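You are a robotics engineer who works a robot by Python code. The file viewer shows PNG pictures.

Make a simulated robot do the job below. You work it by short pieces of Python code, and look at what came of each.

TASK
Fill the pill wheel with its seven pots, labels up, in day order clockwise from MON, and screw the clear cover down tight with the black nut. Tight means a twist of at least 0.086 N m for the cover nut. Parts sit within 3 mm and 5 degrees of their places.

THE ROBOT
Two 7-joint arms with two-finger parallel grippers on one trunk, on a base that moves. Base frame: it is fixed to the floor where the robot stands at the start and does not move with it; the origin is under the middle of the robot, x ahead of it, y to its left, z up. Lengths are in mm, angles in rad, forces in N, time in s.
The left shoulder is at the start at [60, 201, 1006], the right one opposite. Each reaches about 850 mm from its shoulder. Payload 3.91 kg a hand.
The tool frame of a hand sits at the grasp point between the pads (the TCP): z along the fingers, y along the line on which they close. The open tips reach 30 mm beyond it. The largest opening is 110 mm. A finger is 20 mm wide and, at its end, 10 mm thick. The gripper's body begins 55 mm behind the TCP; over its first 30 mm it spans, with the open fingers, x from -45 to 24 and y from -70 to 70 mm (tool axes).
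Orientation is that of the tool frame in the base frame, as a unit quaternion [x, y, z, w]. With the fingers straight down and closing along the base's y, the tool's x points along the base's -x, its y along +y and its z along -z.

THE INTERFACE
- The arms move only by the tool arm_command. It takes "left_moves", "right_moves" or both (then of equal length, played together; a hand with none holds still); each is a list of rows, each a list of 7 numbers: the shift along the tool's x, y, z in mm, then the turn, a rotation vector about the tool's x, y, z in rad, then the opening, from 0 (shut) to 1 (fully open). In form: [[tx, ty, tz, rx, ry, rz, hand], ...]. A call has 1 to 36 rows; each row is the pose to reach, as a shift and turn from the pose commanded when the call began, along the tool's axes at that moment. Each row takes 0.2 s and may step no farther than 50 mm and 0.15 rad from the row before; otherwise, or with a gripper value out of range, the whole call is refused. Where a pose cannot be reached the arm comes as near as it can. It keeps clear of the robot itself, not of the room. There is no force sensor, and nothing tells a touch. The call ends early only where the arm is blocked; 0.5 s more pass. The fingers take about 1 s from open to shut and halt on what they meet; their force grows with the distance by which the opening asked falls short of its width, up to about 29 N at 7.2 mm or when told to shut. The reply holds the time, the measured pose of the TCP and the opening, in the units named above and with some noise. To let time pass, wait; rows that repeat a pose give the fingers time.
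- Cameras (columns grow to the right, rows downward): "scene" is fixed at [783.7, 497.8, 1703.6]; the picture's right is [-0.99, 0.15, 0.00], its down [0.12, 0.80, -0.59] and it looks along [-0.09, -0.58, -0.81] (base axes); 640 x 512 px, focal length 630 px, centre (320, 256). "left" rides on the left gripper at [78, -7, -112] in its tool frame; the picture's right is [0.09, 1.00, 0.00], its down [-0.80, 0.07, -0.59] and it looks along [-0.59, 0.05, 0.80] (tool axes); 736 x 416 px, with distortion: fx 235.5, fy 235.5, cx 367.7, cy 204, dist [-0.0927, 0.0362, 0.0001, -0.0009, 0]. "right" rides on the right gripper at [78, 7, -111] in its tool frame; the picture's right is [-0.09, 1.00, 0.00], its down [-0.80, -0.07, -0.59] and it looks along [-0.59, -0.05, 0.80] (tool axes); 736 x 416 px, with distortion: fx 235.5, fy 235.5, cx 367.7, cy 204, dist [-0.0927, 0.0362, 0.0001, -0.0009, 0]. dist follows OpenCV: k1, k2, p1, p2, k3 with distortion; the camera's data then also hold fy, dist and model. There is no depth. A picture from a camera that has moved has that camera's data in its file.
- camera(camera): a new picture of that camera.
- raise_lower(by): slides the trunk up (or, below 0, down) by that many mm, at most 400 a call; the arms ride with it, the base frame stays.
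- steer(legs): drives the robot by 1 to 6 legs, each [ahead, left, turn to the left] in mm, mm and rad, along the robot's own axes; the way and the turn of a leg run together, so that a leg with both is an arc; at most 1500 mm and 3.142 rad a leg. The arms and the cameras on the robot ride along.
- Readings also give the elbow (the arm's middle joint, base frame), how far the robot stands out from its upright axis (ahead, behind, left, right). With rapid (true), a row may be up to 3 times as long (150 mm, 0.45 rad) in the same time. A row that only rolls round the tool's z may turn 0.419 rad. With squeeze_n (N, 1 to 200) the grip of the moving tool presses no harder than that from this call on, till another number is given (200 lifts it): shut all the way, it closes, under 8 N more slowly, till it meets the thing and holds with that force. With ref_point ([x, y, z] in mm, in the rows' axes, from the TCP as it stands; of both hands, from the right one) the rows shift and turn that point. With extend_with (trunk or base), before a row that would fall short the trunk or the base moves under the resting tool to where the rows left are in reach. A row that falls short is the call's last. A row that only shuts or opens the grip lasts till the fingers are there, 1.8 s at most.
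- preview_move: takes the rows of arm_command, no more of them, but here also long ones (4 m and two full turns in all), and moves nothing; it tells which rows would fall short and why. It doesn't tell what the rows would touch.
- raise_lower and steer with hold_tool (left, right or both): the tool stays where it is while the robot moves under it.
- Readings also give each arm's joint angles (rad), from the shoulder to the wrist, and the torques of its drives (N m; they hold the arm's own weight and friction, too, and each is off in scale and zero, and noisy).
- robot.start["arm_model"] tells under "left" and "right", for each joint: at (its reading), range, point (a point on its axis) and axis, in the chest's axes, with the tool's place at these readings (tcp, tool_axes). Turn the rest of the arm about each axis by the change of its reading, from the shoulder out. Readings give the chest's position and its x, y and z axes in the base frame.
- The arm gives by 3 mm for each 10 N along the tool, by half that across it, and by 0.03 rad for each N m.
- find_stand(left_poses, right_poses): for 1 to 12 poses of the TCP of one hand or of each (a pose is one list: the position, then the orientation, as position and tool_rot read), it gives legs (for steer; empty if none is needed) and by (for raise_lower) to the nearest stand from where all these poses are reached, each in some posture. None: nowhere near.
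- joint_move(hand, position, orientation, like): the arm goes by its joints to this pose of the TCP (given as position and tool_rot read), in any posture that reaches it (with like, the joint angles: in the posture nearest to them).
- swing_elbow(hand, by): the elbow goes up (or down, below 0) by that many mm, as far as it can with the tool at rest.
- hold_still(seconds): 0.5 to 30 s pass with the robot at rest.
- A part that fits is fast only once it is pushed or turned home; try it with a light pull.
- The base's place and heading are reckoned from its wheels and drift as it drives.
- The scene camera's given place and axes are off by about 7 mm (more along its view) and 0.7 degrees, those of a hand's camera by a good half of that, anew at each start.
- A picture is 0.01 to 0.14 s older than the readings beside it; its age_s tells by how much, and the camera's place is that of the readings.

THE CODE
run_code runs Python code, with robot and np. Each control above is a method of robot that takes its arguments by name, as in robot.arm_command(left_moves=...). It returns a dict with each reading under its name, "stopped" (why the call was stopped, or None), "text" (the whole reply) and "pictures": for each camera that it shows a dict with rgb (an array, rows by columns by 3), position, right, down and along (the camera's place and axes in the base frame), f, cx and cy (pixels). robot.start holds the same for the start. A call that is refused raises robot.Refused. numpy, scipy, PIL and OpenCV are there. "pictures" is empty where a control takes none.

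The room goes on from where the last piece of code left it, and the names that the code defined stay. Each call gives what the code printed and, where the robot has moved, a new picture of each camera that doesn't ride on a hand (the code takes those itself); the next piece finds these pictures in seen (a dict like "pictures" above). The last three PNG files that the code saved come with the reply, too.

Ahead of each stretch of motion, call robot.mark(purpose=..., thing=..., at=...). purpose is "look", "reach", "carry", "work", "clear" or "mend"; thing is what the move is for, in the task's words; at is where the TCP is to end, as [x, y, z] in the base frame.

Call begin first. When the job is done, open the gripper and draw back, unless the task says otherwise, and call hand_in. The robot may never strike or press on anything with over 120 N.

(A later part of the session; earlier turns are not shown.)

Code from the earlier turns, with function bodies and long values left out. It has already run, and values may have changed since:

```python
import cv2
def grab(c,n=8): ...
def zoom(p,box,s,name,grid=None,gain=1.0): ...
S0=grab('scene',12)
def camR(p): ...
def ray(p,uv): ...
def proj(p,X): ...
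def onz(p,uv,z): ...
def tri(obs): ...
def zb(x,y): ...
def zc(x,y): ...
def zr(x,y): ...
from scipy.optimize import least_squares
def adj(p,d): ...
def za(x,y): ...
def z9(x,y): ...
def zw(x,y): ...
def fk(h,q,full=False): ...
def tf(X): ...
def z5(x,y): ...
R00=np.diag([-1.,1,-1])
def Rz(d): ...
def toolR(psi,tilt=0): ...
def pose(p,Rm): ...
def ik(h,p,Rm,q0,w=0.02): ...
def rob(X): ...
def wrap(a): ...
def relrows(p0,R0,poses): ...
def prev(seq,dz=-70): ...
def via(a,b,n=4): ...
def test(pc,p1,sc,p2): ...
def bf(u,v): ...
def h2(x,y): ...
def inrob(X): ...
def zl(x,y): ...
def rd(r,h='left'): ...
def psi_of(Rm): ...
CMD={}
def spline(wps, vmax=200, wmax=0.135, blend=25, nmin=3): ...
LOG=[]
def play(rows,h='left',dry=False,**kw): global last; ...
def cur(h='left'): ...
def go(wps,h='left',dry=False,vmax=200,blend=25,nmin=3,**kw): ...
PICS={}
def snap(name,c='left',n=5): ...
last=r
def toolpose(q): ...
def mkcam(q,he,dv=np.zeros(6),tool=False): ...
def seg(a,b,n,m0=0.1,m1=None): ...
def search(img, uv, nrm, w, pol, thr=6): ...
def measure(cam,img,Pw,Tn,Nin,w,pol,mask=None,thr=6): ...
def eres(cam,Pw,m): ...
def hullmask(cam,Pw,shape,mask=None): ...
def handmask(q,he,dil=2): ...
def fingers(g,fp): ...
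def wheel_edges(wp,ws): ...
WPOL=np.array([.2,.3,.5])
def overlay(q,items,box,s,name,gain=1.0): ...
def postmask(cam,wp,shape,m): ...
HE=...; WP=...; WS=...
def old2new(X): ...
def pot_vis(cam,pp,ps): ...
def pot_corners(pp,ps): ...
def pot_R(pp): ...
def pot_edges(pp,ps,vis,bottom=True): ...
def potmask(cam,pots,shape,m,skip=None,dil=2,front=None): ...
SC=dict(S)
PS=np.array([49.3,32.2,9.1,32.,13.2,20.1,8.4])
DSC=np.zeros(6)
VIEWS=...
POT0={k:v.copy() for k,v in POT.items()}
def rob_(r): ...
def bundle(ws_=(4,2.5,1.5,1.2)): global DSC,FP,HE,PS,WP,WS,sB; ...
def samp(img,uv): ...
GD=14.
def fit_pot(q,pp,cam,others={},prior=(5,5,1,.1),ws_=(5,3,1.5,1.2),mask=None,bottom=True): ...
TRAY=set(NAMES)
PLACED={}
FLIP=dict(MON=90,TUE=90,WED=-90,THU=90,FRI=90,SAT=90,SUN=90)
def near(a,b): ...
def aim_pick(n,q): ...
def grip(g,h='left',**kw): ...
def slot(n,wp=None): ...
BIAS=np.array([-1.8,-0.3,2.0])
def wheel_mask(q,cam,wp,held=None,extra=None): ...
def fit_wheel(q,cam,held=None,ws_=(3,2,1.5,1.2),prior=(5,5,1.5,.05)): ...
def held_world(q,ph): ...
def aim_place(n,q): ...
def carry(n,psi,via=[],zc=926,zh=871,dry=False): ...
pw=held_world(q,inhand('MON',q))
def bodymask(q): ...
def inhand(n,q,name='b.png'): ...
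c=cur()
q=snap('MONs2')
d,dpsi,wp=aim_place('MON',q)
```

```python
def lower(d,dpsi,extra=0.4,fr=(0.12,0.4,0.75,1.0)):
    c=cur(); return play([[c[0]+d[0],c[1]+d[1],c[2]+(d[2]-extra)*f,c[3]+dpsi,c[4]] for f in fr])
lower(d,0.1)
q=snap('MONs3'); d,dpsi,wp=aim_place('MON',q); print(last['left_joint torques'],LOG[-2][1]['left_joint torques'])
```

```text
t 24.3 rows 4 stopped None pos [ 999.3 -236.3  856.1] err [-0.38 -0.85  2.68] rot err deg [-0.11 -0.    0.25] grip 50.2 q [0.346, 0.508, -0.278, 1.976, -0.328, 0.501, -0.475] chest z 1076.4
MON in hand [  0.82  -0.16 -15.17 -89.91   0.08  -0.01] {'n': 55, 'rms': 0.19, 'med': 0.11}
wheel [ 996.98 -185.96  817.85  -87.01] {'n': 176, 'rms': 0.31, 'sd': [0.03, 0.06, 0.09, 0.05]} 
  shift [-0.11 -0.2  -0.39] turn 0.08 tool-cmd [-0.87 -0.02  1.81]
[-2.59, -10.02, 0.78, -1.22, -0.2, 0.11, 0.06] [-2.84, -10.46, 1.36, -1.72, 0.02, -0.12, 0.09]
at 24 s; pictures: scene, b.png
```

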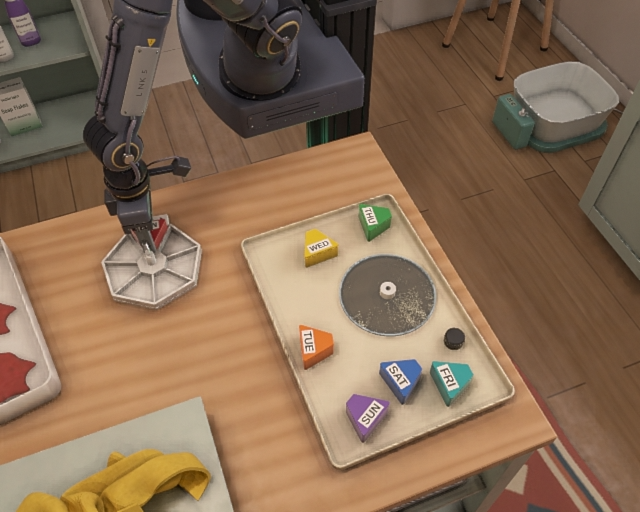

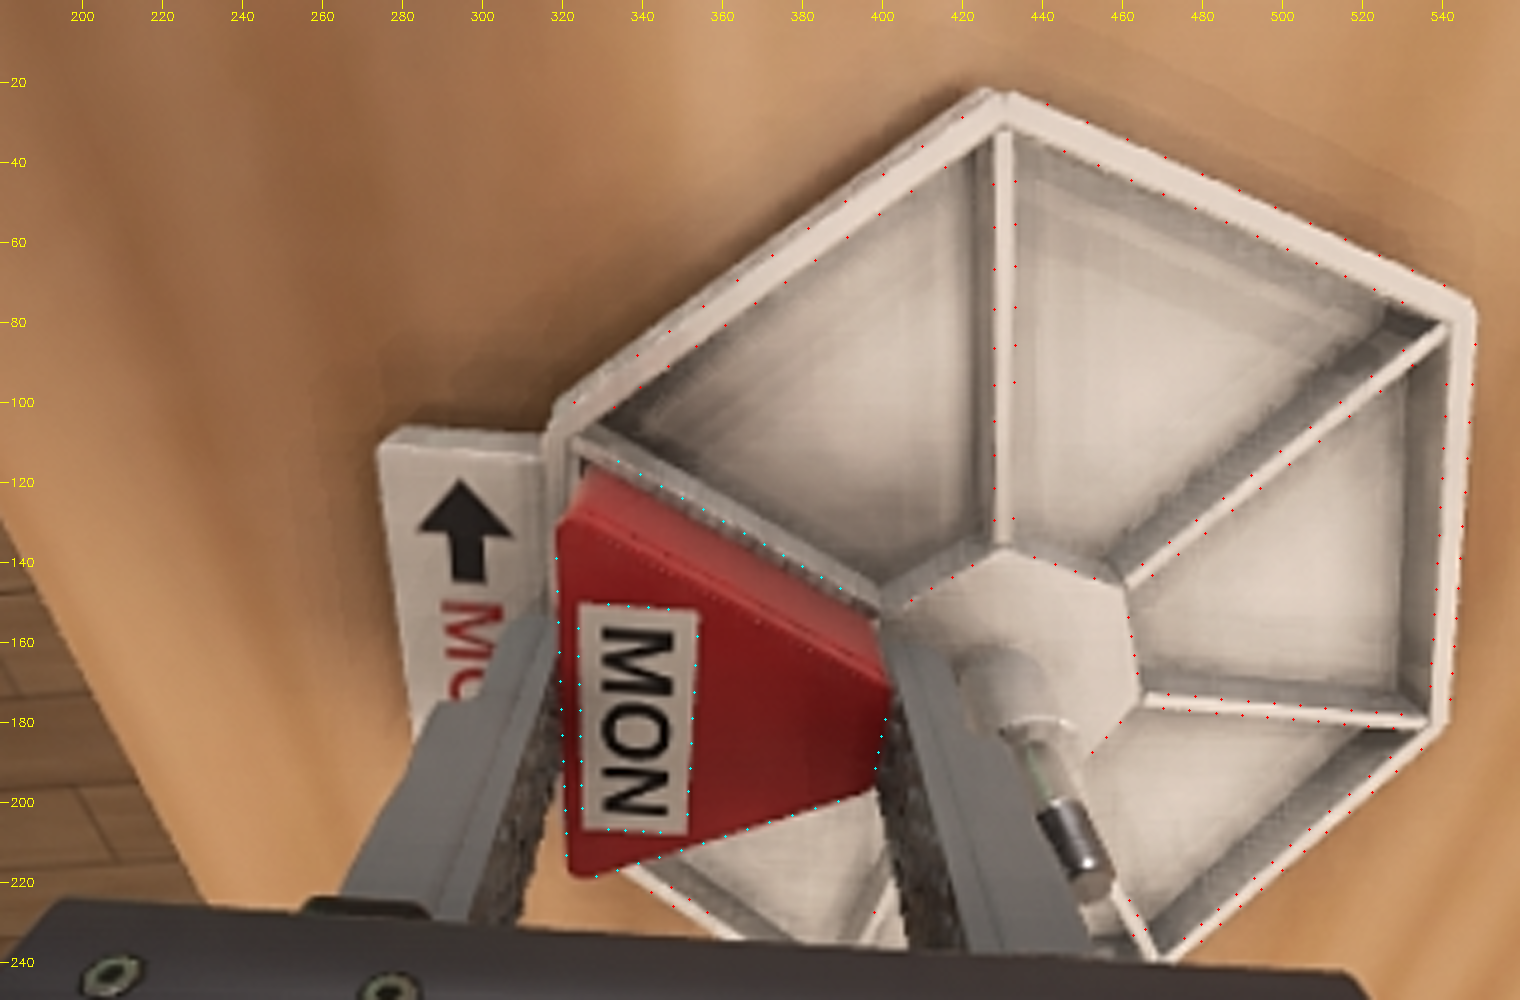

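```python
ZH=890
def release(n):
    c=cur(); robot.mark(purpose='clear',thing=n+' pot',at=[float(c[0]),float(c[1]),915.]); grip(56.5)
    q=snap(n+'r'); ph=inhand2(n,q); PLACED[n]=slot(n); return q
def inhand2(n,q):
    cam=mkcam(q,HE); pp,info,vis=fit_pot(q,np.r_[slot(n),0,0],cam,prior=(4,4,3,.05,.05,.05),ws_=(4,2.5,1.5,1.2),mask=bodymask(q),bottom=False)
    wp,wi,m=fit_wheel(q,cam,pp); s=slot(n,wp)
    print(n,'set: off bay',pp[:3]-s[:3],'yaw %.2f'%wrap(np.degrees(pp[3]-s[3])),'tilt',np.degrees(pp[4:]),info,'wheel',wp*[1,1,1,57.296],wi['n'],wi['rms']); return pp
def to_pot(n,psi,via=[],g=66,dry=False,bias=BIAS,zc=918):
    p=POT0[n]; c=cur(); T=np.r_[p[:2],ZH]-bias; psi=near(np.degrees(p[3])+FLIP[n],psi)
    if not dry: robot.mark(purpose='reach',thing=n+' pot',at=[float(p[0]),float(p[1]),float(p[2]+GD)])
    W=[[c[0],c[1],zc+8,c[3],c[4]]]+[[*v,g] for v in via]
    a=np.array(W[-1]); b=np.array([*T,psi,g]); m=a+(b-a)*0.7; m[2]=zc; m[4]=g
    return go(W+[list(m),list(b)],dry=dry,blend=[20]+[60]*len(via)+[60])
release('MON')
print(to_pot('TUE',90,dry=True))
```

```text
t 25.3 rows 1 stopped None pos [ 998.9 -236.5  855. ] err [-0.78 -1.05  1.58] rot err deg [-0.12  0.11  0.25] grip 58.2 q [0.344, 0.51, -0.279, 1.977, -0.328, 0.501, -0.473] chest z 1076.3
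MON set: off bay [-0.03  0.06  0.55] yaw -0.35 tilt [-0.84 -0.41] {'n': 52, 'rms': 0.23, 'med': 0.14} wheel [ 997.55 -185.35  818.14  -87.05] 176 0.33
every row is in reach
at 25 s; pictures: scene
```

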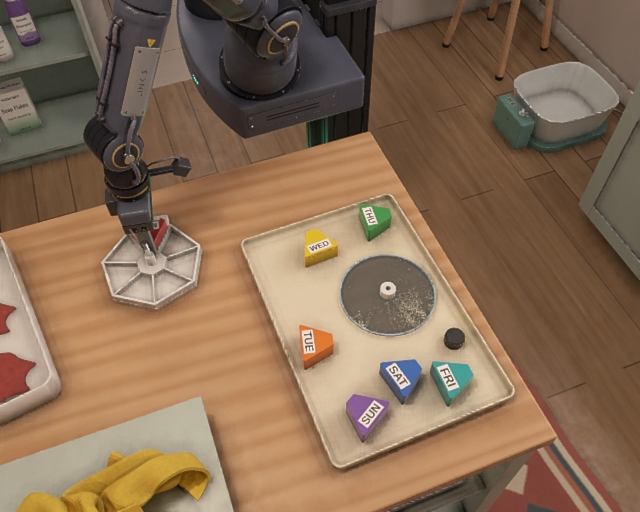

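```python
def go(wps,h='left',dry=False,vmax=200,blend=25,nmin=3,**kw):
    rows=spline([cur(h)]+wps,vmax=vmax,blend=blend,nmin=nmin); g0=cur(h)[4]; g1=wps[-1][4]
    if abs(g1-g0)>1e-6: rows[:,4]=np.where((rows[:,4]-g0)/(g1-g0)>0.2,g1,g0)
    return play(rows,h,dry,**kw)
def release(n):
    c=cur(); robot.mark(purpose='clear',thing=n+' pot',at=[float(c[0]),float(c[1]),915.]); grip(55)
    q=snap(n+'r'); ph=inhand2(n,q); PLACED[n]=slot(n); return q
to_pot('TUE',90)
t=aim_pick('TUE',snap('TUEh'))
```

```text
t 28.9 rows 15 stopped None pos [737.3  24.2 888.2] err [-1.35  0.9   0.2 ] rot err deg [-0.32  0.01 -0.14] grip 66.6 q [1.044, 0.62, -0.522, 1.299, 0.304, 0.955, -0.248] chest z 1076.3
TUE seen [737.71  22.96 835.94  -2.16] {'n': 54, 'rms': 0.27, 'med': 0.14} shift [  0.21  -1.54 -38.37] turn -0.10 tool-cmd [-1.15  1.2   0.31]
at 29 s; pictures: scene, a.png
```

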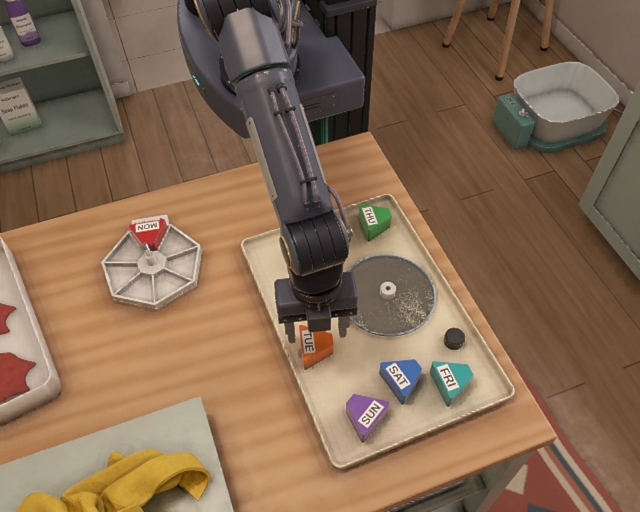

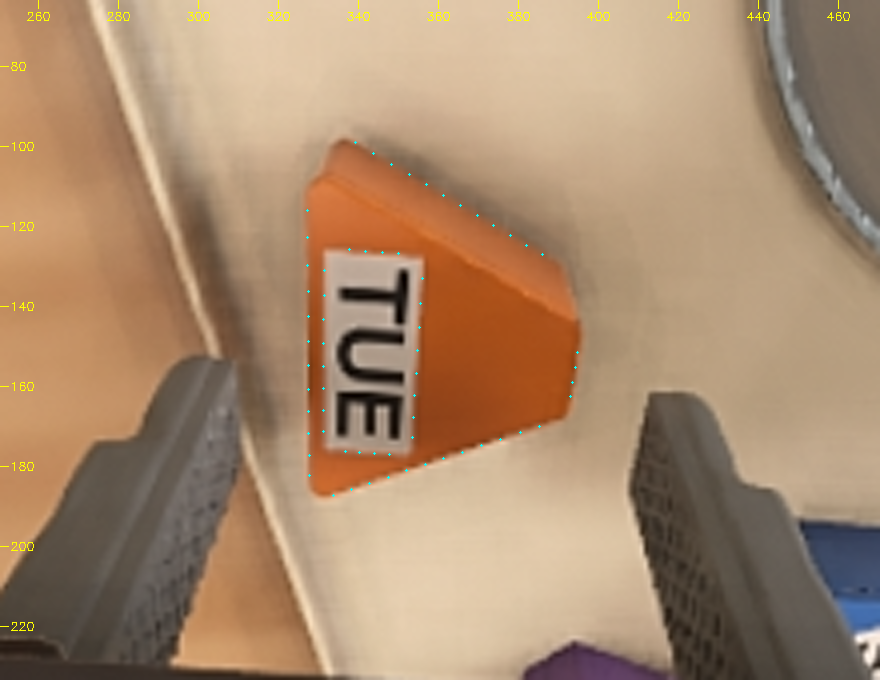

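```python
for z in (805,810,815,820):
    a=[tf(onz(mkcam(PICS['TUEh'],HE),u,z))[0] for u in [(250+115/4,62+60/4),(250+207/4,62+330/4),(250+310/4,62+620/4)]]
    b=[tf(onz(mkcam(PICS['a1'],HE),u,z))[0] for u in [(180+1250/4,255/4),(180+1400/4,475/4),(180+1550/4,710/4)]]
    print(z,np.round(a,1),np.round(b,1))
q=PICS['TUEh'];c=mkcam(q,HE)
zoom(q,(250,60,340,240),6,'a.png',10)
```

```text
805 [345.  344.4 343.2] [343.4 341.3 339.1]
810 [343.2 342.7 341.5] [344.7 342.7 340.5]
815 [341.5 341.  339.8] [346.1 344.1 342. ]
820 [339.7 339.3 338.1] [347.5 345.5 343.4]
at 29 s; pictures: a.png
```

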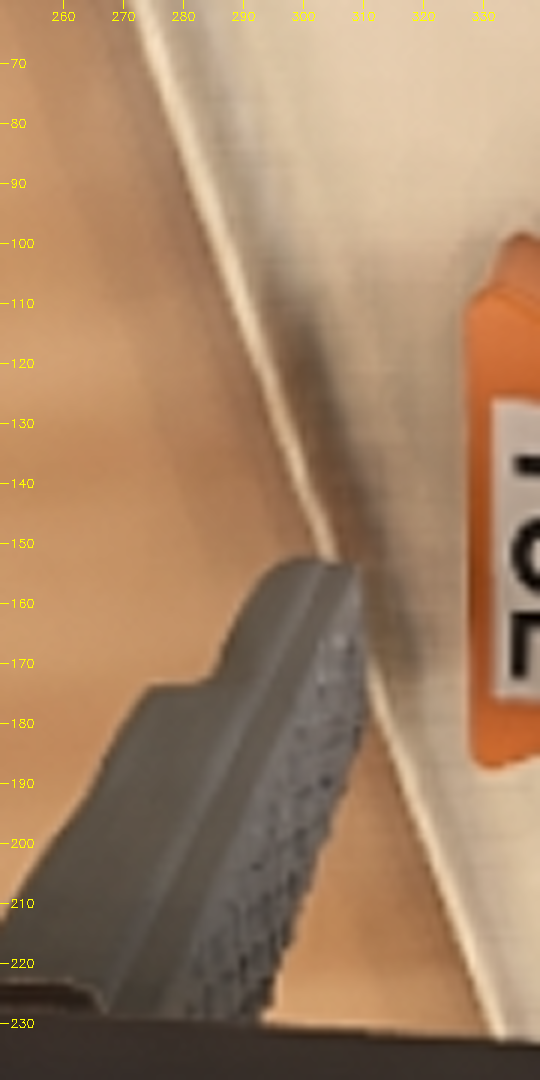

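```python
def pick(n,t):
    g=cur()[4]; go([[t[0],t[1],t[2]+22,t[3],g],[*t,g]],vmax=100,blend=10,nmin=4)
    q=snap(n+'d'); pp=inhand(n,q,None)
    assert np.abs(pp[:2]).max()<3 and abs(pp[2]+GD)<2.5
    r=grip(0,squeeze_n=12); assert 47<r['left_grip_width']<52
    TRAY.discard(n)
BW=np.array([-0.5,-0.4,0.6])
def carry(n,psi,via=[],zc=926,zh=871,dry=False):
    ph=inhand(n,snap(n+'g'),None) if not dry else np.zeros(3)
    s=slot(n); c=cur(); psi=near(np.degrees(s[3])+FLIP[n],psi); off=Rz(psi)@np.r_[ph[:2],0]
    T=np.r_[s[:2],zh]-BW-off
    if not dry: robot.mark(purpose='carry',thing=n+' pot',at=[float(s[0]),float(s[1]),float(s[2]+GD)])
    W=[[c[0],c[1],zc,c[3],c[4]]]+[[*v,c[4]] for v in via]+[[T[0],T[1],zc,psi,c[4]],[T[0],T[1],T[2]+12,psi,c[4]],[*T,psi,c[4]]]
    return go(W,dry=dry,blend=[30]+[60]*len(via)+[16,3])
pick('TUE',t)
print(carry('TUE',-48,dry=True))
```

```text
t 30.4 rows 4 stopped None pos [736.5  22.  849.9] err [-2.36  0.24  0.27] rot err deg [-0.32  0.01 -0.04] grip 66.6 q [1.07, 0.688, -0.496, 1.311, 0.332, 0.876, -0.267] chest z 1076.3
TUE in hand [  1.23   0.09 -14.   -89.83  -0.47  -0.01] {'n': 52, 'rms': 0.24, 'med': 0.14}
t 32.0 rows 1 stopped None pos [737.9  21.9 850.9] err [-0.96  0.14  1.27] rot err deg [-0.08  0.08  0.13] grip 50.2 q [1.065, 0.684, -0.497, 1.316, 0.33, 0.871, -0.265] chest z 1076.3
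every row is in reach
at 32 s; pictures: scene
```

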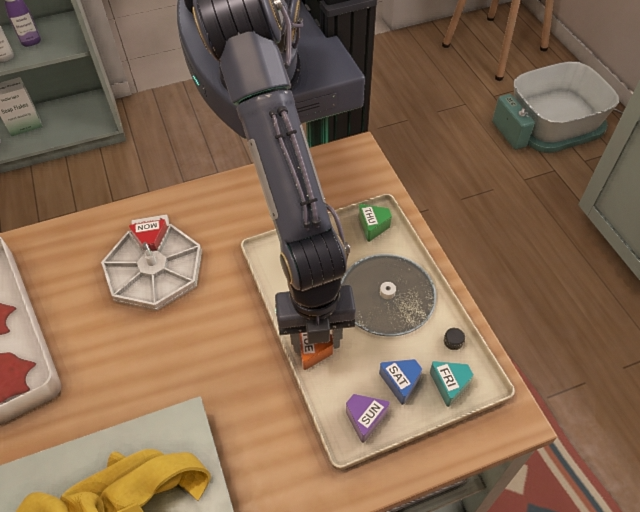

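```python
carry('TUE',-48)
q=snap('TUEs'); d,dpsi,wp=aim_place('TUE',q)
```

```text
TUE in hand [  2.21  -0.19 -15.39 -89.98  -0.43  -0.01] {'n': 48, 'rms': 0.2, 'med': 0.14}
t 37.5 rows 22 stopped None pos [ 957.9 -216.1  870.2] err [-0.67  0.66 -0.2 ] rot err deg [0.26 0.01 0.02] grip 50.2 q [0.572, 0.401, -0.126, 2.025, -0.449, 0.534, -1.384] chest z 1076.3
TUE in hand [  1.12   0.05 -13.44 -89.92  -1.49   0.2 ] {'n': 58, 'rms': 0.35, 'med': 0.22}
wheel [ 996.67 -185.19  817.85  -87.02] {'n': 176, 'rms': 0.29, 'sd': [0.06, 0.05, 0.11, 0.05]} 
  shift [  1.85  -2.7  -16.5 ] turn 0.03 tool-cmd [-1.56  1.09 -0.78]
at 38 s; pictures: scene, b.png
```

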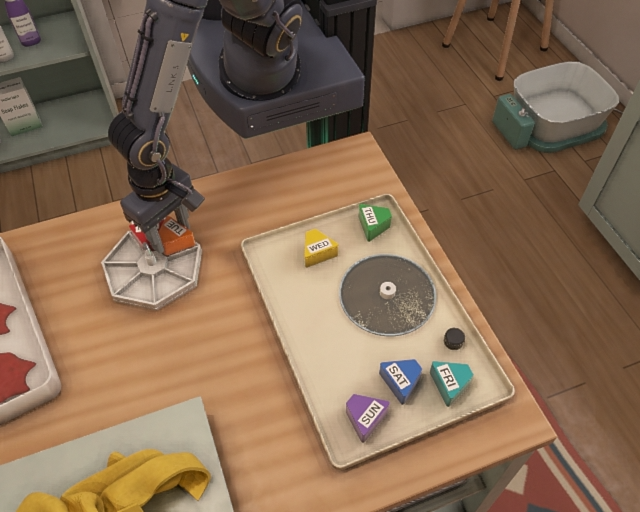

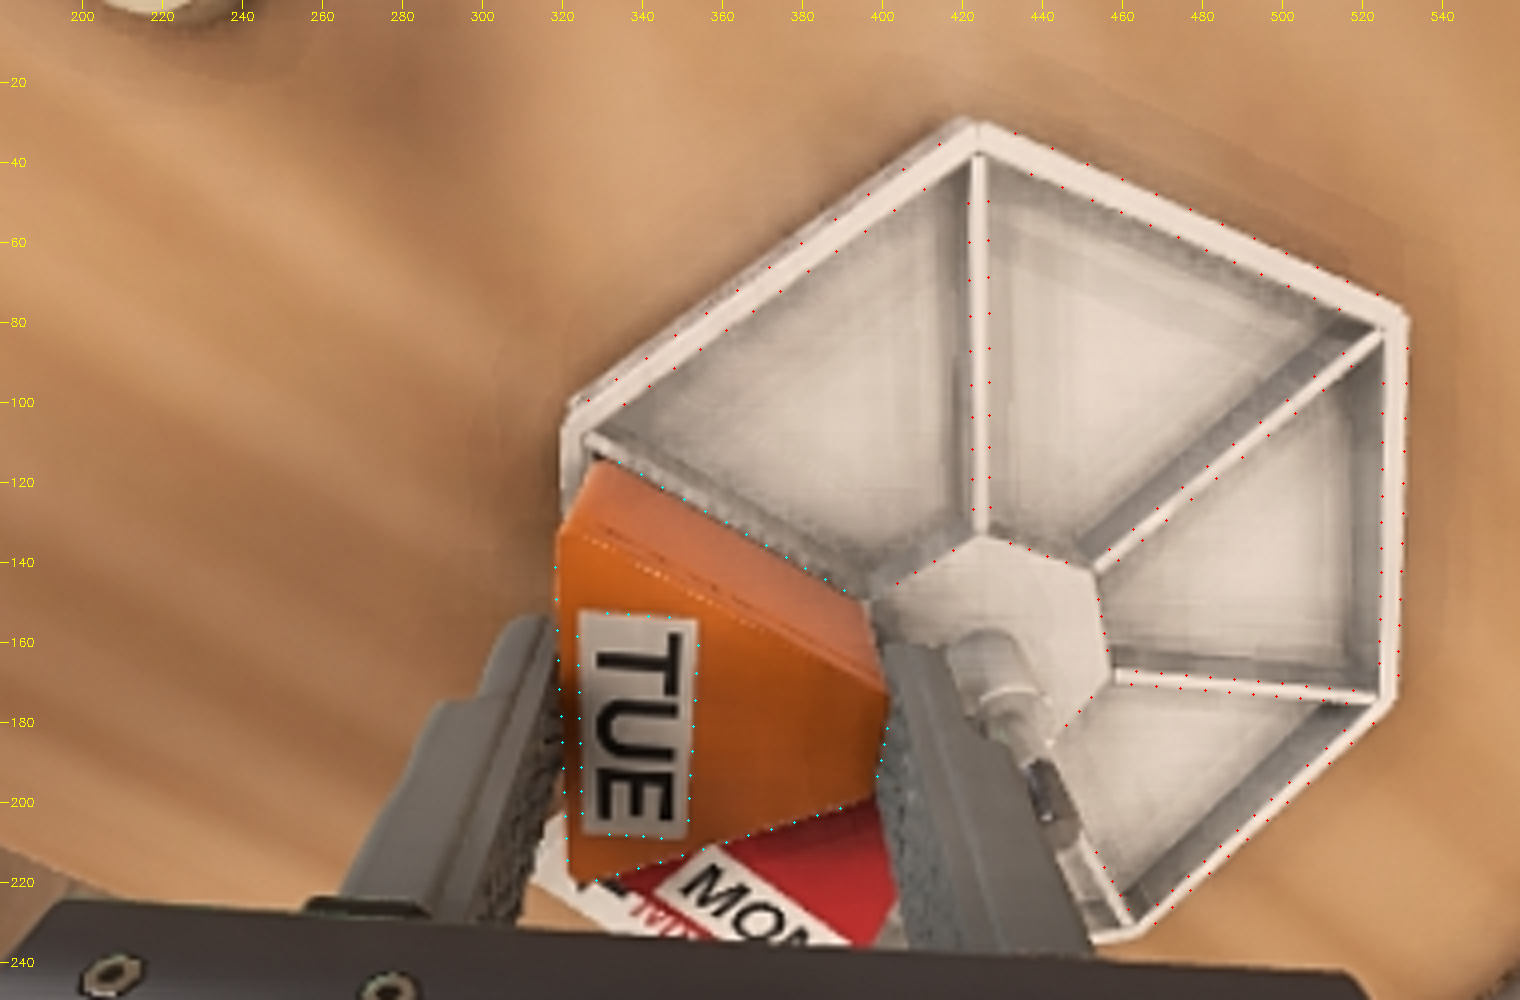

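```python
ZIN={'MON':-13.9,'TUE':-14.2}
def inhand(n,q,name='b.png',free=False):
    c=mkcam(q,HE,tool=True); c2=dict(c)
    for k in('position','right','down','along'): c2[k]=R00@c[k]
    pp,info,vis=fit_pot(q,[0,0,-GD if free else ZIN[n],np.radians(-FLIP[n]),0,0],c2,prior=(4,2,3 if free else .12,.03,.003,.002),ws_=(4,2.5,1.5,1.2),mask=bodymask(q))
    print(n,'in hand',pp*[1,1,1,57.296,57.3,57.3],info)
    if name: overlay(q,[(proj(c2,pot_edges(pp,PS,vis)[0]),(0,255,255))],(240,60,490,250),5,name)
    return pp
for k in('MONd','TUEd'): inhand(k[:3],PICS[k],None,True)
for k in('MONd','MONg','MONs','MONs2','TUEd','TUEg'): inhand(k[:3],PICS[k],None)
d,dpsi,wp=aim_place('TUE',q)
zoom(PICS['TUEd'],(240,60,490,250),4,'a.png',20,1.3);zoom(PICS['TUEg'],(240,60,490,250),4,'b.png',20,1.3)
```

```text
MON in hand [ -0.53  -1.15 -13.7  -89.71  -0.11  -0.  ] {'n': 54, 'rms': 0.23, 'med': 0.17}
TUE in hand [  1.33   0.06 -14.23 -89.82  -0.07   0.01] {'n': 52, 'rms': 0.25, 'med': 0.15}
MON in hand [ -0.4   -1.16 -13.88 -89.75  -0.1    0.  ] {'n': 54, 'rms': 0.24, 'med': 0.16}
MON in hand [  0.07  -0.08 -13.98 -89.91  -0.09  -0.02] {'n': 48, 'rms': 0.26, 'med': 0.21}
MON in hand [  0.05  -0.08 -14.   -89.9   -0.07  -0.02] {'n': 57, 'rms': 0.24, 'med': 0.15}
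MON in hand [  0.09  -0.07 -14.01 -89.95  -0.06  -0.02] {'n': 57, 'rms': 0.24, 'med': 0.17}
TUE in hand [  1.31   0.07 -14.2  -89.82  -0.07   0.01] {'n': 52, 'rms': 0.25, 'med': 0.16}
TUE in hand [  1.27  -0.07 -14.27 -89.97  -0.08  -0.01] {'n': 48, 'rms': 0.32, 'med': 0.21}
TUE in hand [  1.58  -0.02 -14.23 -89.83  -0.06   0.02] {'n': 55, 'rms': 0.43, 'med': 0.21}
wheel [ 996.67 -185.17  817.81  -87.04] {'n': 181, 'rms': 0.3, 'sd': [0.06, 0.04, 0.1, 0.05]} 
  shift [  1.21  -1.7  -15.73] turn -0.09 tool-cmd [-1.56  1.09 -0.78]
at 38 s; pictures: a.png, b.png
```

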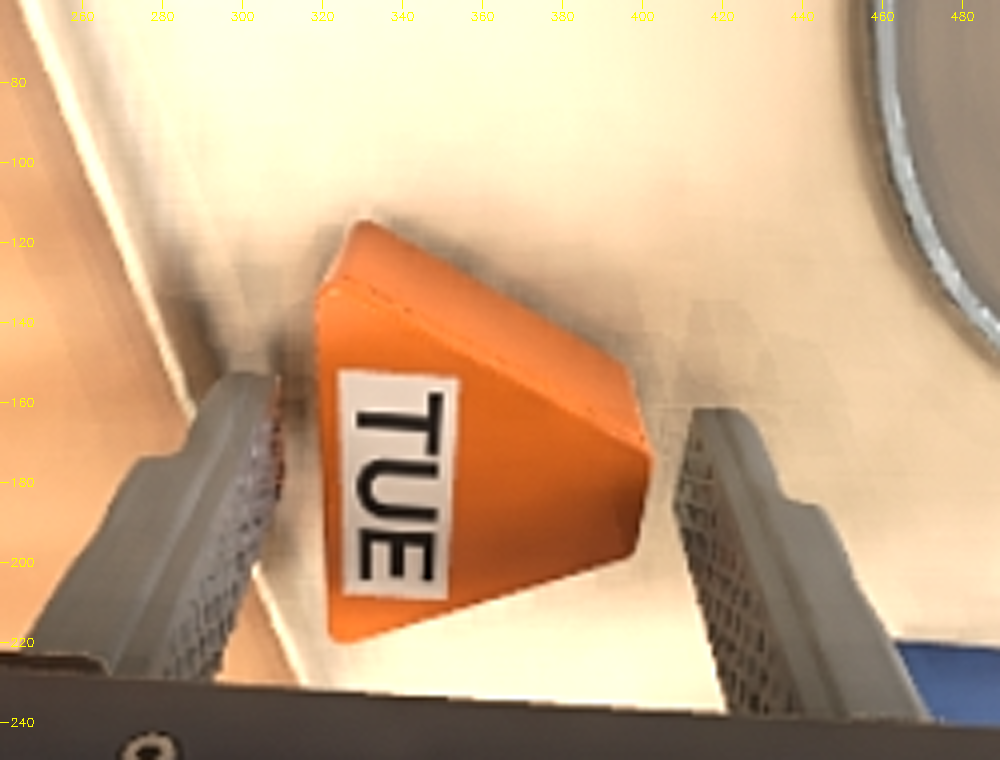

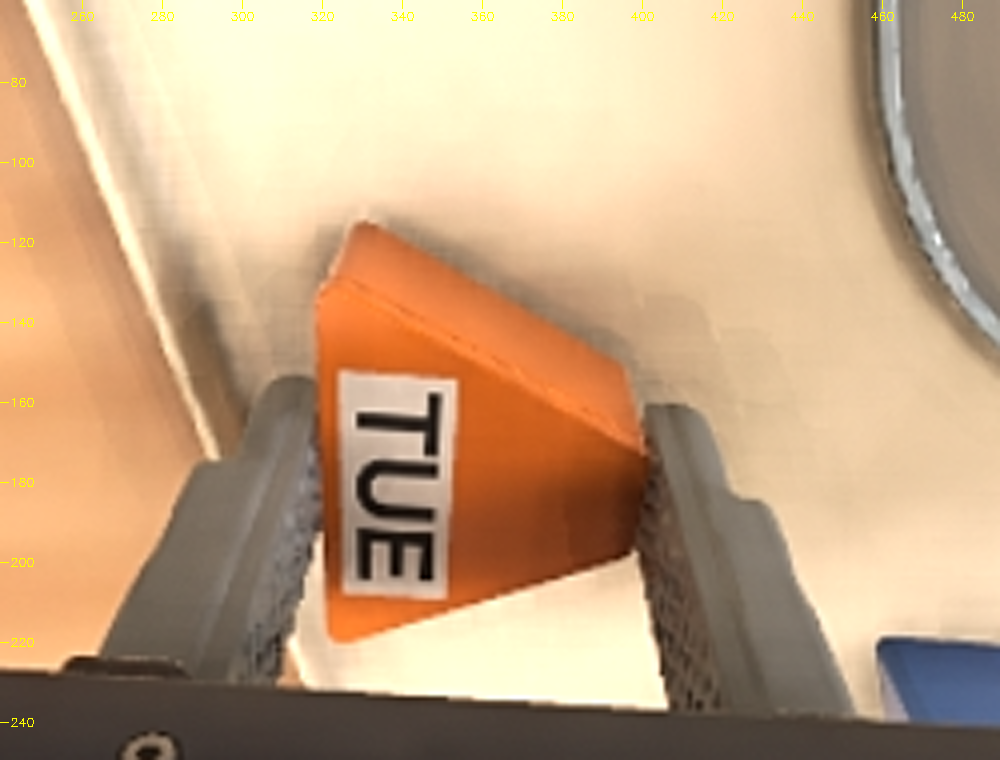

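```python
def mouth(n,d,dpsi):
    c=cur(); dz=min(0,d[2]+13.8)
    play([[c[0]+d[0],c[1]+d[1],c[2]+dz/2,c[3]+dpsi,0],[c[0]+d[0],c[1]+d[1],c[2]+dz,c[3]+dpsi,0]])
    return aim_place(n,snap(n+'s2'))
d,dpsi,wp=mouth('TUE',d*[1.1,1.1,1],dpsi)
if np.linalg.norm(d[:2])<0.9 and abs(dpsi)<.6:
    lower(d,dpsi*.5,extra=0.2); d,dpsi,wp=aim_place('TUE',snap('TUEs3'))
```

```text
t 38.0 rows 2 stopped None pos [ 959.1 -218.2  869.5] err [-0.8   0.43  1.03] rot err deg [0.26 0.01 0.11] grip 50.2 q [0.562, 0.403, -0.129, 2.03, -0.452, 0.531, -1.37] chest z 1076.3
TUE in hand [  1.38  -0.02 -14.19 -89.89  -0.16   0.05] {'n': 59, 'rms': 0.29, 'med': 0.19}
wheel [ 997.79 -186.    818.12  -87.14] {'n': 185, 'rms': 0.29, 'sd': [0.06, 0.04, 0.1, 0.04]} 
  shift [  0.36   0.21 -15.16] turn -0.11 tool-cmd [-0.81  0.11  0.85]
t 39.1 rows 4 stopped None pos [ 959.6 -219.4  855.2] err [-0.65 -0.98  2.1 ] rot err deg [0.2  0.16 0.17] grip 50.2 q [0.565, 0.445, -0.138, 2.026, -0.464, 0.492, -1.36] chest z 1076.4
TUE in hand [  2.3   -0.08 -14.27 -89.65   0.14  -0.01] {'n': 56, 'rms': 0.47, 'med': 0.27}
wheel [ 996.9  -185.45  817.2   -87.04] {'n': 178, 'rms': 0.3, 'sd': [0.05, 0.04, 0.09, 0.04]} 
  shift [-0.72  1.53 -1.39] turn -0.26 tool-cmd [-1.46 -0.06  1.59]
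at 39 s; pictures: scene, b.png
```

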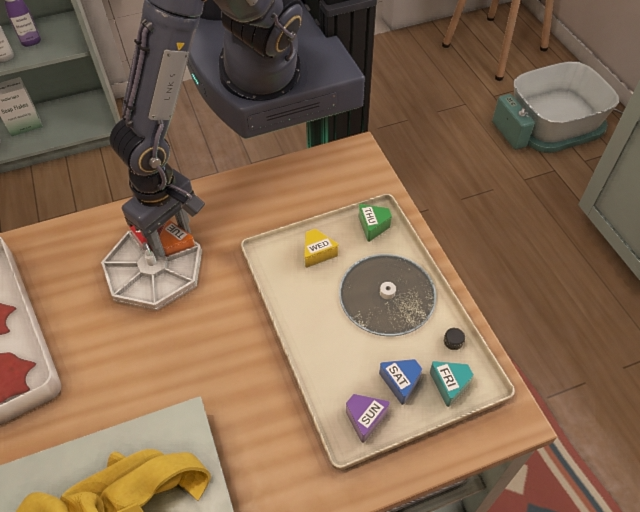

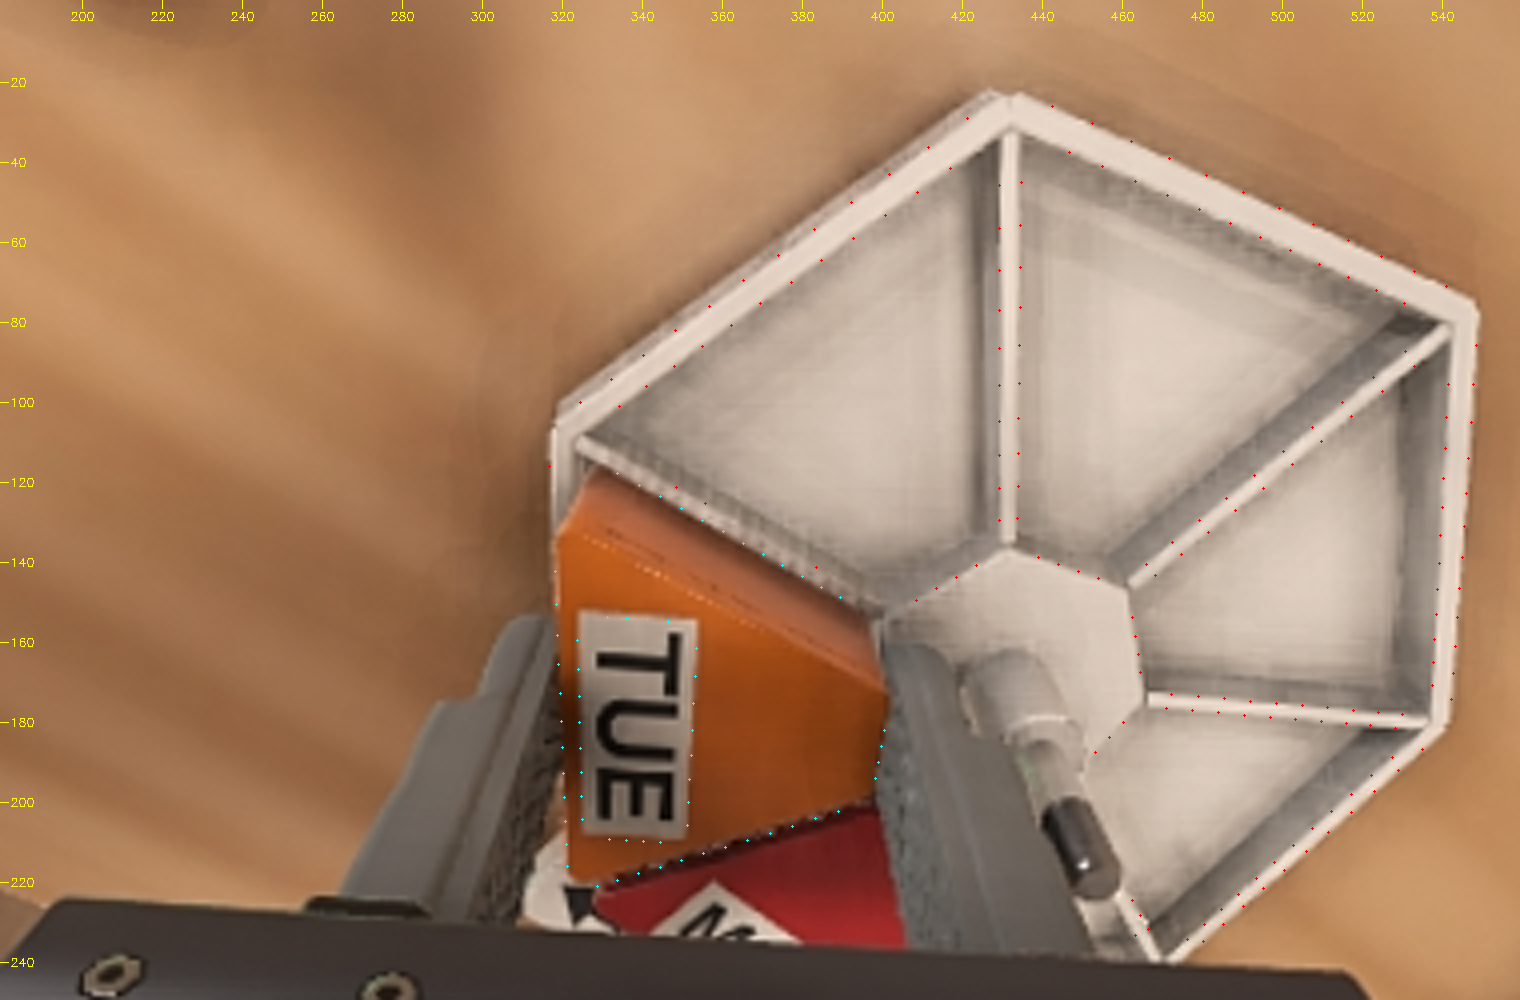

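```python
q=release('TUE')
print(to_pot('WED',15,dry=True))
```

```text
t 40.2 rows 1 stopped None pos [ 961.5 -219.7  853.2] err [ 1.25 -1.28  0.1 ] rot err deg [0.09 0.21 0.17] grip 54.6 q [0.562, 0.452, -0.138, 2.023, -0.464, 0.492, -1.356] chest z 1076.3
TUE set: off bay [ 0.45 -0.97  0.14] yaw -0.01 tilt [ 0.32 -0.15] {'n': 49, 'rms': 0.27, 'med': 0.18} wheel [ 998.67 -185.21  817.42  -87.34] 173 0.31
every row is in reach
at 40 s; pictures: scene
```

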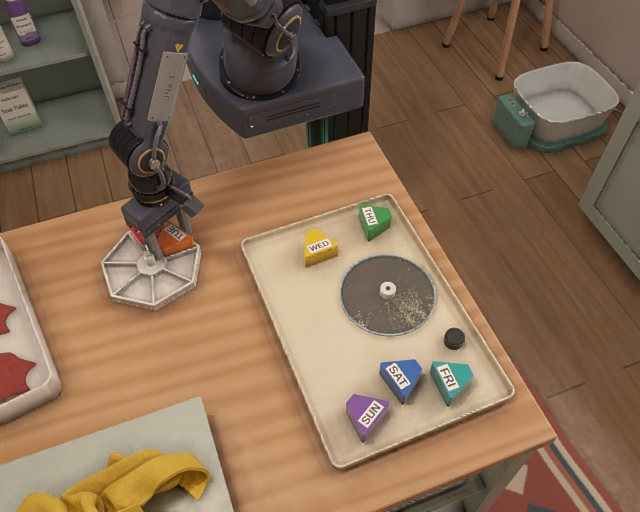

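```python
BIAS=np.array([-1.6,0.2,1.2])
to_pot('WED',15,bias=BIAS)
t=aim_pick('WED',snap('WEDh'))
```

```text
t 43.3 rows 12 stopped None pos [ 708.8 -171.5  890.6] err [-0.89  0.49  1.8 ] rot err deg [ 0.08  0.24 -0.02] grip 65.6 q [1.093, 0.199, -0.419, 2.096, 0.101, 0.515, -1.524] chest z 1076.7
WED seen [ 707.59 -171.52  836.84  105.17] {'n': 62, 'rms': 0.25, 'med': 0.14} shift [ -0.28  -0.81 -38.95] turn 0.06 tool-cmd [-1.82  1.27  0.99]
at 43 s; pictures: scene, a.png
```

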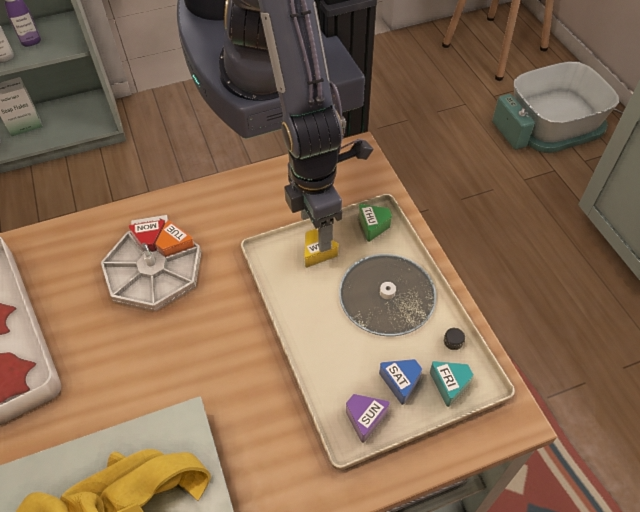

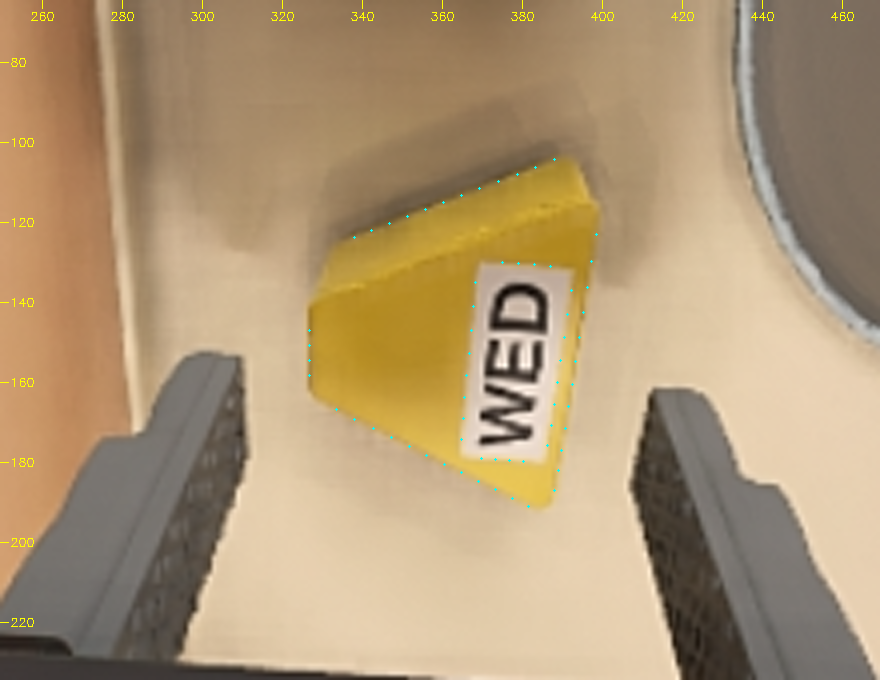

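```python
PH={}
def pick(n,t):
    g=cur()[4]; go([[t[0],t[1],t[2]+22,t[3],g],[*t,g]],vmax=100,blend=10,nmin=4)
    q=snap(n+'d'); pp=inhand(n,q,None,True); ZIN[n]=pp[2]
    assert np.abs(pp[:2]).max()<3 and abs(pp[2]+GD)<2.5
    r=grip(0,squeeze_n=12); assert 47<r['left_grip_width']<52
    TRAY.discard(n); PH[n]=inhand(n,snap(n+'g'),None)
def slip(n,q):
    c=mkcam(q,HE,tool=True); ph=PH[n]; u=proj(c,R00@(ph[:3]+pot_R(ph)[:,0]*PS[4]))[0].round().astype(int)
    def cut(p,m): return p['rgb'][u[1]-22-m:u[1]+22+m,u[0]-10-m:u[0]+10+m,2].astype(np.float32)
    a=cv2.resize(cut(PICS[n+'g'],0),None,fx=8,fy=8,interpolation=cv2.INTER_CUBIC); b=cv2.resize(cut(q,6),None,fx=8,fy=8,interpolation=cv2.INTER_CUBIC)
    m=cv2.matchTemplate(b,a,cv2.TM_CCOEFF_NORMED); j=np.unravel_index(m.argmax(),m.shape); return (np.array(j[::-1])-48)/8,m.max()
def aim_place(n,q):
    c=mkcam(q,HE); ph=PH[n]; print('label moved px',*slip(n,q)); pw=held_world(q,ph); wp,info,m=fit_wheel(q,c,pw); s=slot(n,wp)
    bot=pw[:3]-pot_R(pw)[:,2]*(PS[3]-6); d=s[:3]-np.r_[bot[:2],pw[2]]; dpsi=wrap(np.degrees(s[3]-pw[3]))
    print('wheel',wp*[1,1,1,57.296],info,'\n  shift',d,'turn %.2f'%dpsi,'tool-cmd',q['T'][0]-CMD['left']['p'])
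    overlay(q,[(proj(c,wheel_edges(wp,WS)[0])[m['ok']],(255,0,0)),(proj(c,pot_edges(pw,PS,pot_vis(c,pw,PS))[0]),(0,255,255))],(160,0,560,250),3,'b.png')
    return d,dpsi,wp
BW=np.array([-1.2,0.3,-0.2])
def carry(n,psi,via=[],zc=926,zh=871,dry=False):
    ph=PH[n]; s=slot(n); c=cur(); psi=near(np.degrees(s[3])+FLIP[n],psi); off=Rz(psi)@np.r_[ph[:2],0]
    T=np.r_[s[:2],zh-14-ph[2]]-BW-off
    if not dry: robot.mark(purpose='carry',thing=n+' pot',at=[float(s[0]),float(s[1]),float(s[2]+GD)])
    W=[[c[0],c[1],zc,c[3],c[4]]]+[[*v,c[4]] for v in via]+[[T[0],T[1],zc,psi,c[4]],[T[0],T[1],T[2]+12,psi,c[4]],[*T,psi,c[4]]]
    return go(W,dry=dry,blend=[30]+[60]*len(via)+[16,3])
pick('WED',t)
tx=carry('WED',80,dry=True); print(tx)
if 'every row' in tx:
    carry('WED',80); d,dpsi,wp=aim_place('WED',snap('WEDs'))
```

```text
t 44.3 rows 4 stopped None pos [ 708.2 -170.8  850.9] err [-1.21  2.    1.05] rot err deg [-0.03  0.23 -0.08] grip 65.6 q [1.166, 0.318, -0.358, 2.1, 0.202, 0.4, -1.616] chest z 1076.7
WED in hand [  0.78  -0.48 -15.26  89.97   0.1    0.  ] {'n': 62, 'rms': 0.21, 'med': 0.14}
t 45.7 rows 1 stopped None pos [ 708.3 -171.   851.4] err [-1.11  1.8   1.55] rot err deg [ 0.08  0.24 -0.08] grip 50.1 q [1.164, 0.314, -0.358, 2.105, 0.201, 0.393, -1.614] chest z 1076.7
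WED in hand [  0.21   0.1  -15.21  89.91   0.09   0.02] {'n': 62, 'rms': 0.21, 'med': 0.15}
every row is in reach
t 48.8 rows 13 stopped None pos [ 948.3 -177.1  871.5] err [-0.57  0.6  -0.91] rot err deg [-0.06  0.25 -0.17] grip 50.0 q [0.44, 0.442, -0.394, 1.92, -0.155, 0.567, 0.513] chest z 1076.7
label moved px [0.12 0.12] 0.8734135
wheel [ 998.39 -184.17  816.39  -87.52] {'n': 100, 'rms': 0.24, 'sd': [0.14, 0.11, 0.17, 0.08]} 
  shift [  1.45   1.72 -17.85] turn -0.04 tool-cmd [-0.88  0.68 -1.13]
at 49 s; pictures: scene, b.png
```

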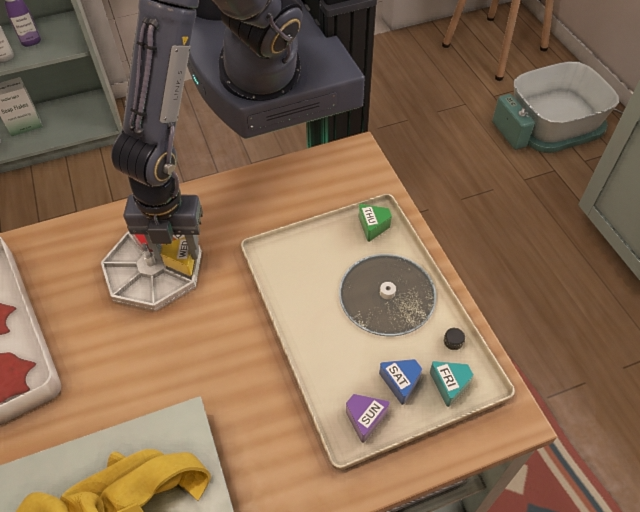

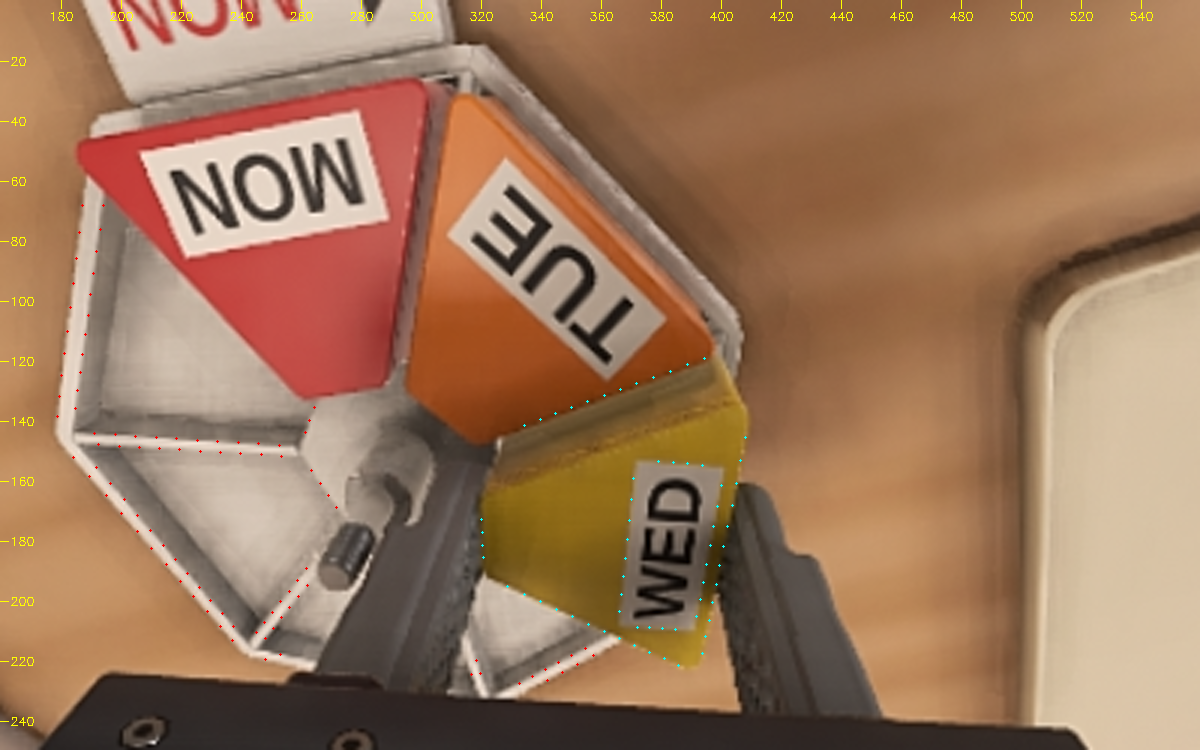

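```python
def wheel_mask(q,cam,wp,held=None,extra=None):
    sh=q['rgb'].shape; m=postmask(cam,wp,sh,(handmask(q,HE) if 'tp' in q and 'dist' in q else np.zeros(sh[:2])).astype(np.uint8))>0
    mm=np.zeros(sh[:2],np.uint8)
    for pp in [slot(k,wp) for k in PLACED]+([held] if held is not None else []):
        T,B=pot_corners(pp,PS); B[:,2]=np.maximum(B[:,2],wp[2]); hullmask(cam,np.vstack([T,B]),sh,mm)
    return m|(cv2.dilate(mm,np.ones((5,5),np.uint8))>0)
def scene_wheel(q,poly=None,show=None):
    c=adj(SC,DSC); wp=WP.copy(); mm=np.zeros((512,640),np.uint8)
    if poly is not None: cv2.fillPoly(mm,[np.array(poly)],1)
    for w in (2,1.2,1.2):
        m=measure(c,q['rgb'],*wheel_edges(wp,WS),w,WPOL,wheel_mask(dict(rgb=q['rgb']),c,wp)|(mm>0))
        s=least_squares(lambda v:rob_(eres(c,wheel_edges(np.r_[v[:2],WP[2],v[2]],WS)[0],m)/.4),wp[[0,1,3]],x_scale=[1,1,.02]); wp[[0,1,3]]=s.x
    if show: overlay(q,[(proj(c,wheel_edges(wp,WS)[0])[m['ok']],(255,0,0))],(90,200,215,320),7,show)
    return wp*[1,1,1,57.296],m['ok'].sum()
Sn=grab('scene',8); poly=[(128,200),(215,200),(215,283),(165,283),(145,255),(128,245)]
print(scene_wheel(S0,poly),scene_wheel(Sn,poly,'a.png'))
q=PICS['WEDs']; d,dpsi,wp=aim_place('WED',q)
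c=mkcam(q,HE)
for n in('MON','TUE'):
    pp,info,vis=fit_pot(q,slot(n,wp),c,prior=(4,4,3,.05),bottom=False,ws_=(2,1.5,1.2)); s=slot(n,wp); print(n,pp[:3]-s[:3],np.degrees(pp[3]-s[3]),info)
```

```text
(array([ 996.95, -185.84,  817.39,  -87.04]), np.int64(163)) (array([ 998.04, -184.04,  817.39,  -87.4 ]), np.int64(164))
label moved px [0.12 0.12] 0.8734135
wheel [ 998.4  -184.18  816.39  -87.52] {'n': 102, 'rms': 0.24, 'sd': [0.13, 0.11, 0.16, 0.08]} 
  shift [  1.46   1.72 -17.86] turn -0.04 tool-cmd [-0.88  0.68 -1.13]
MON [-0.46 -0.09  1.08] -0.010848497732209307 {'n': 52, 'rms': 0.32, 'med': 0.18}
TUE [ 0.22 -0.64  0.79] -0.07031220846496089 {'n': 51, 'rms': 0.31, 'med': 0.13}
at 49 s; pictures: a.png, b.png
```

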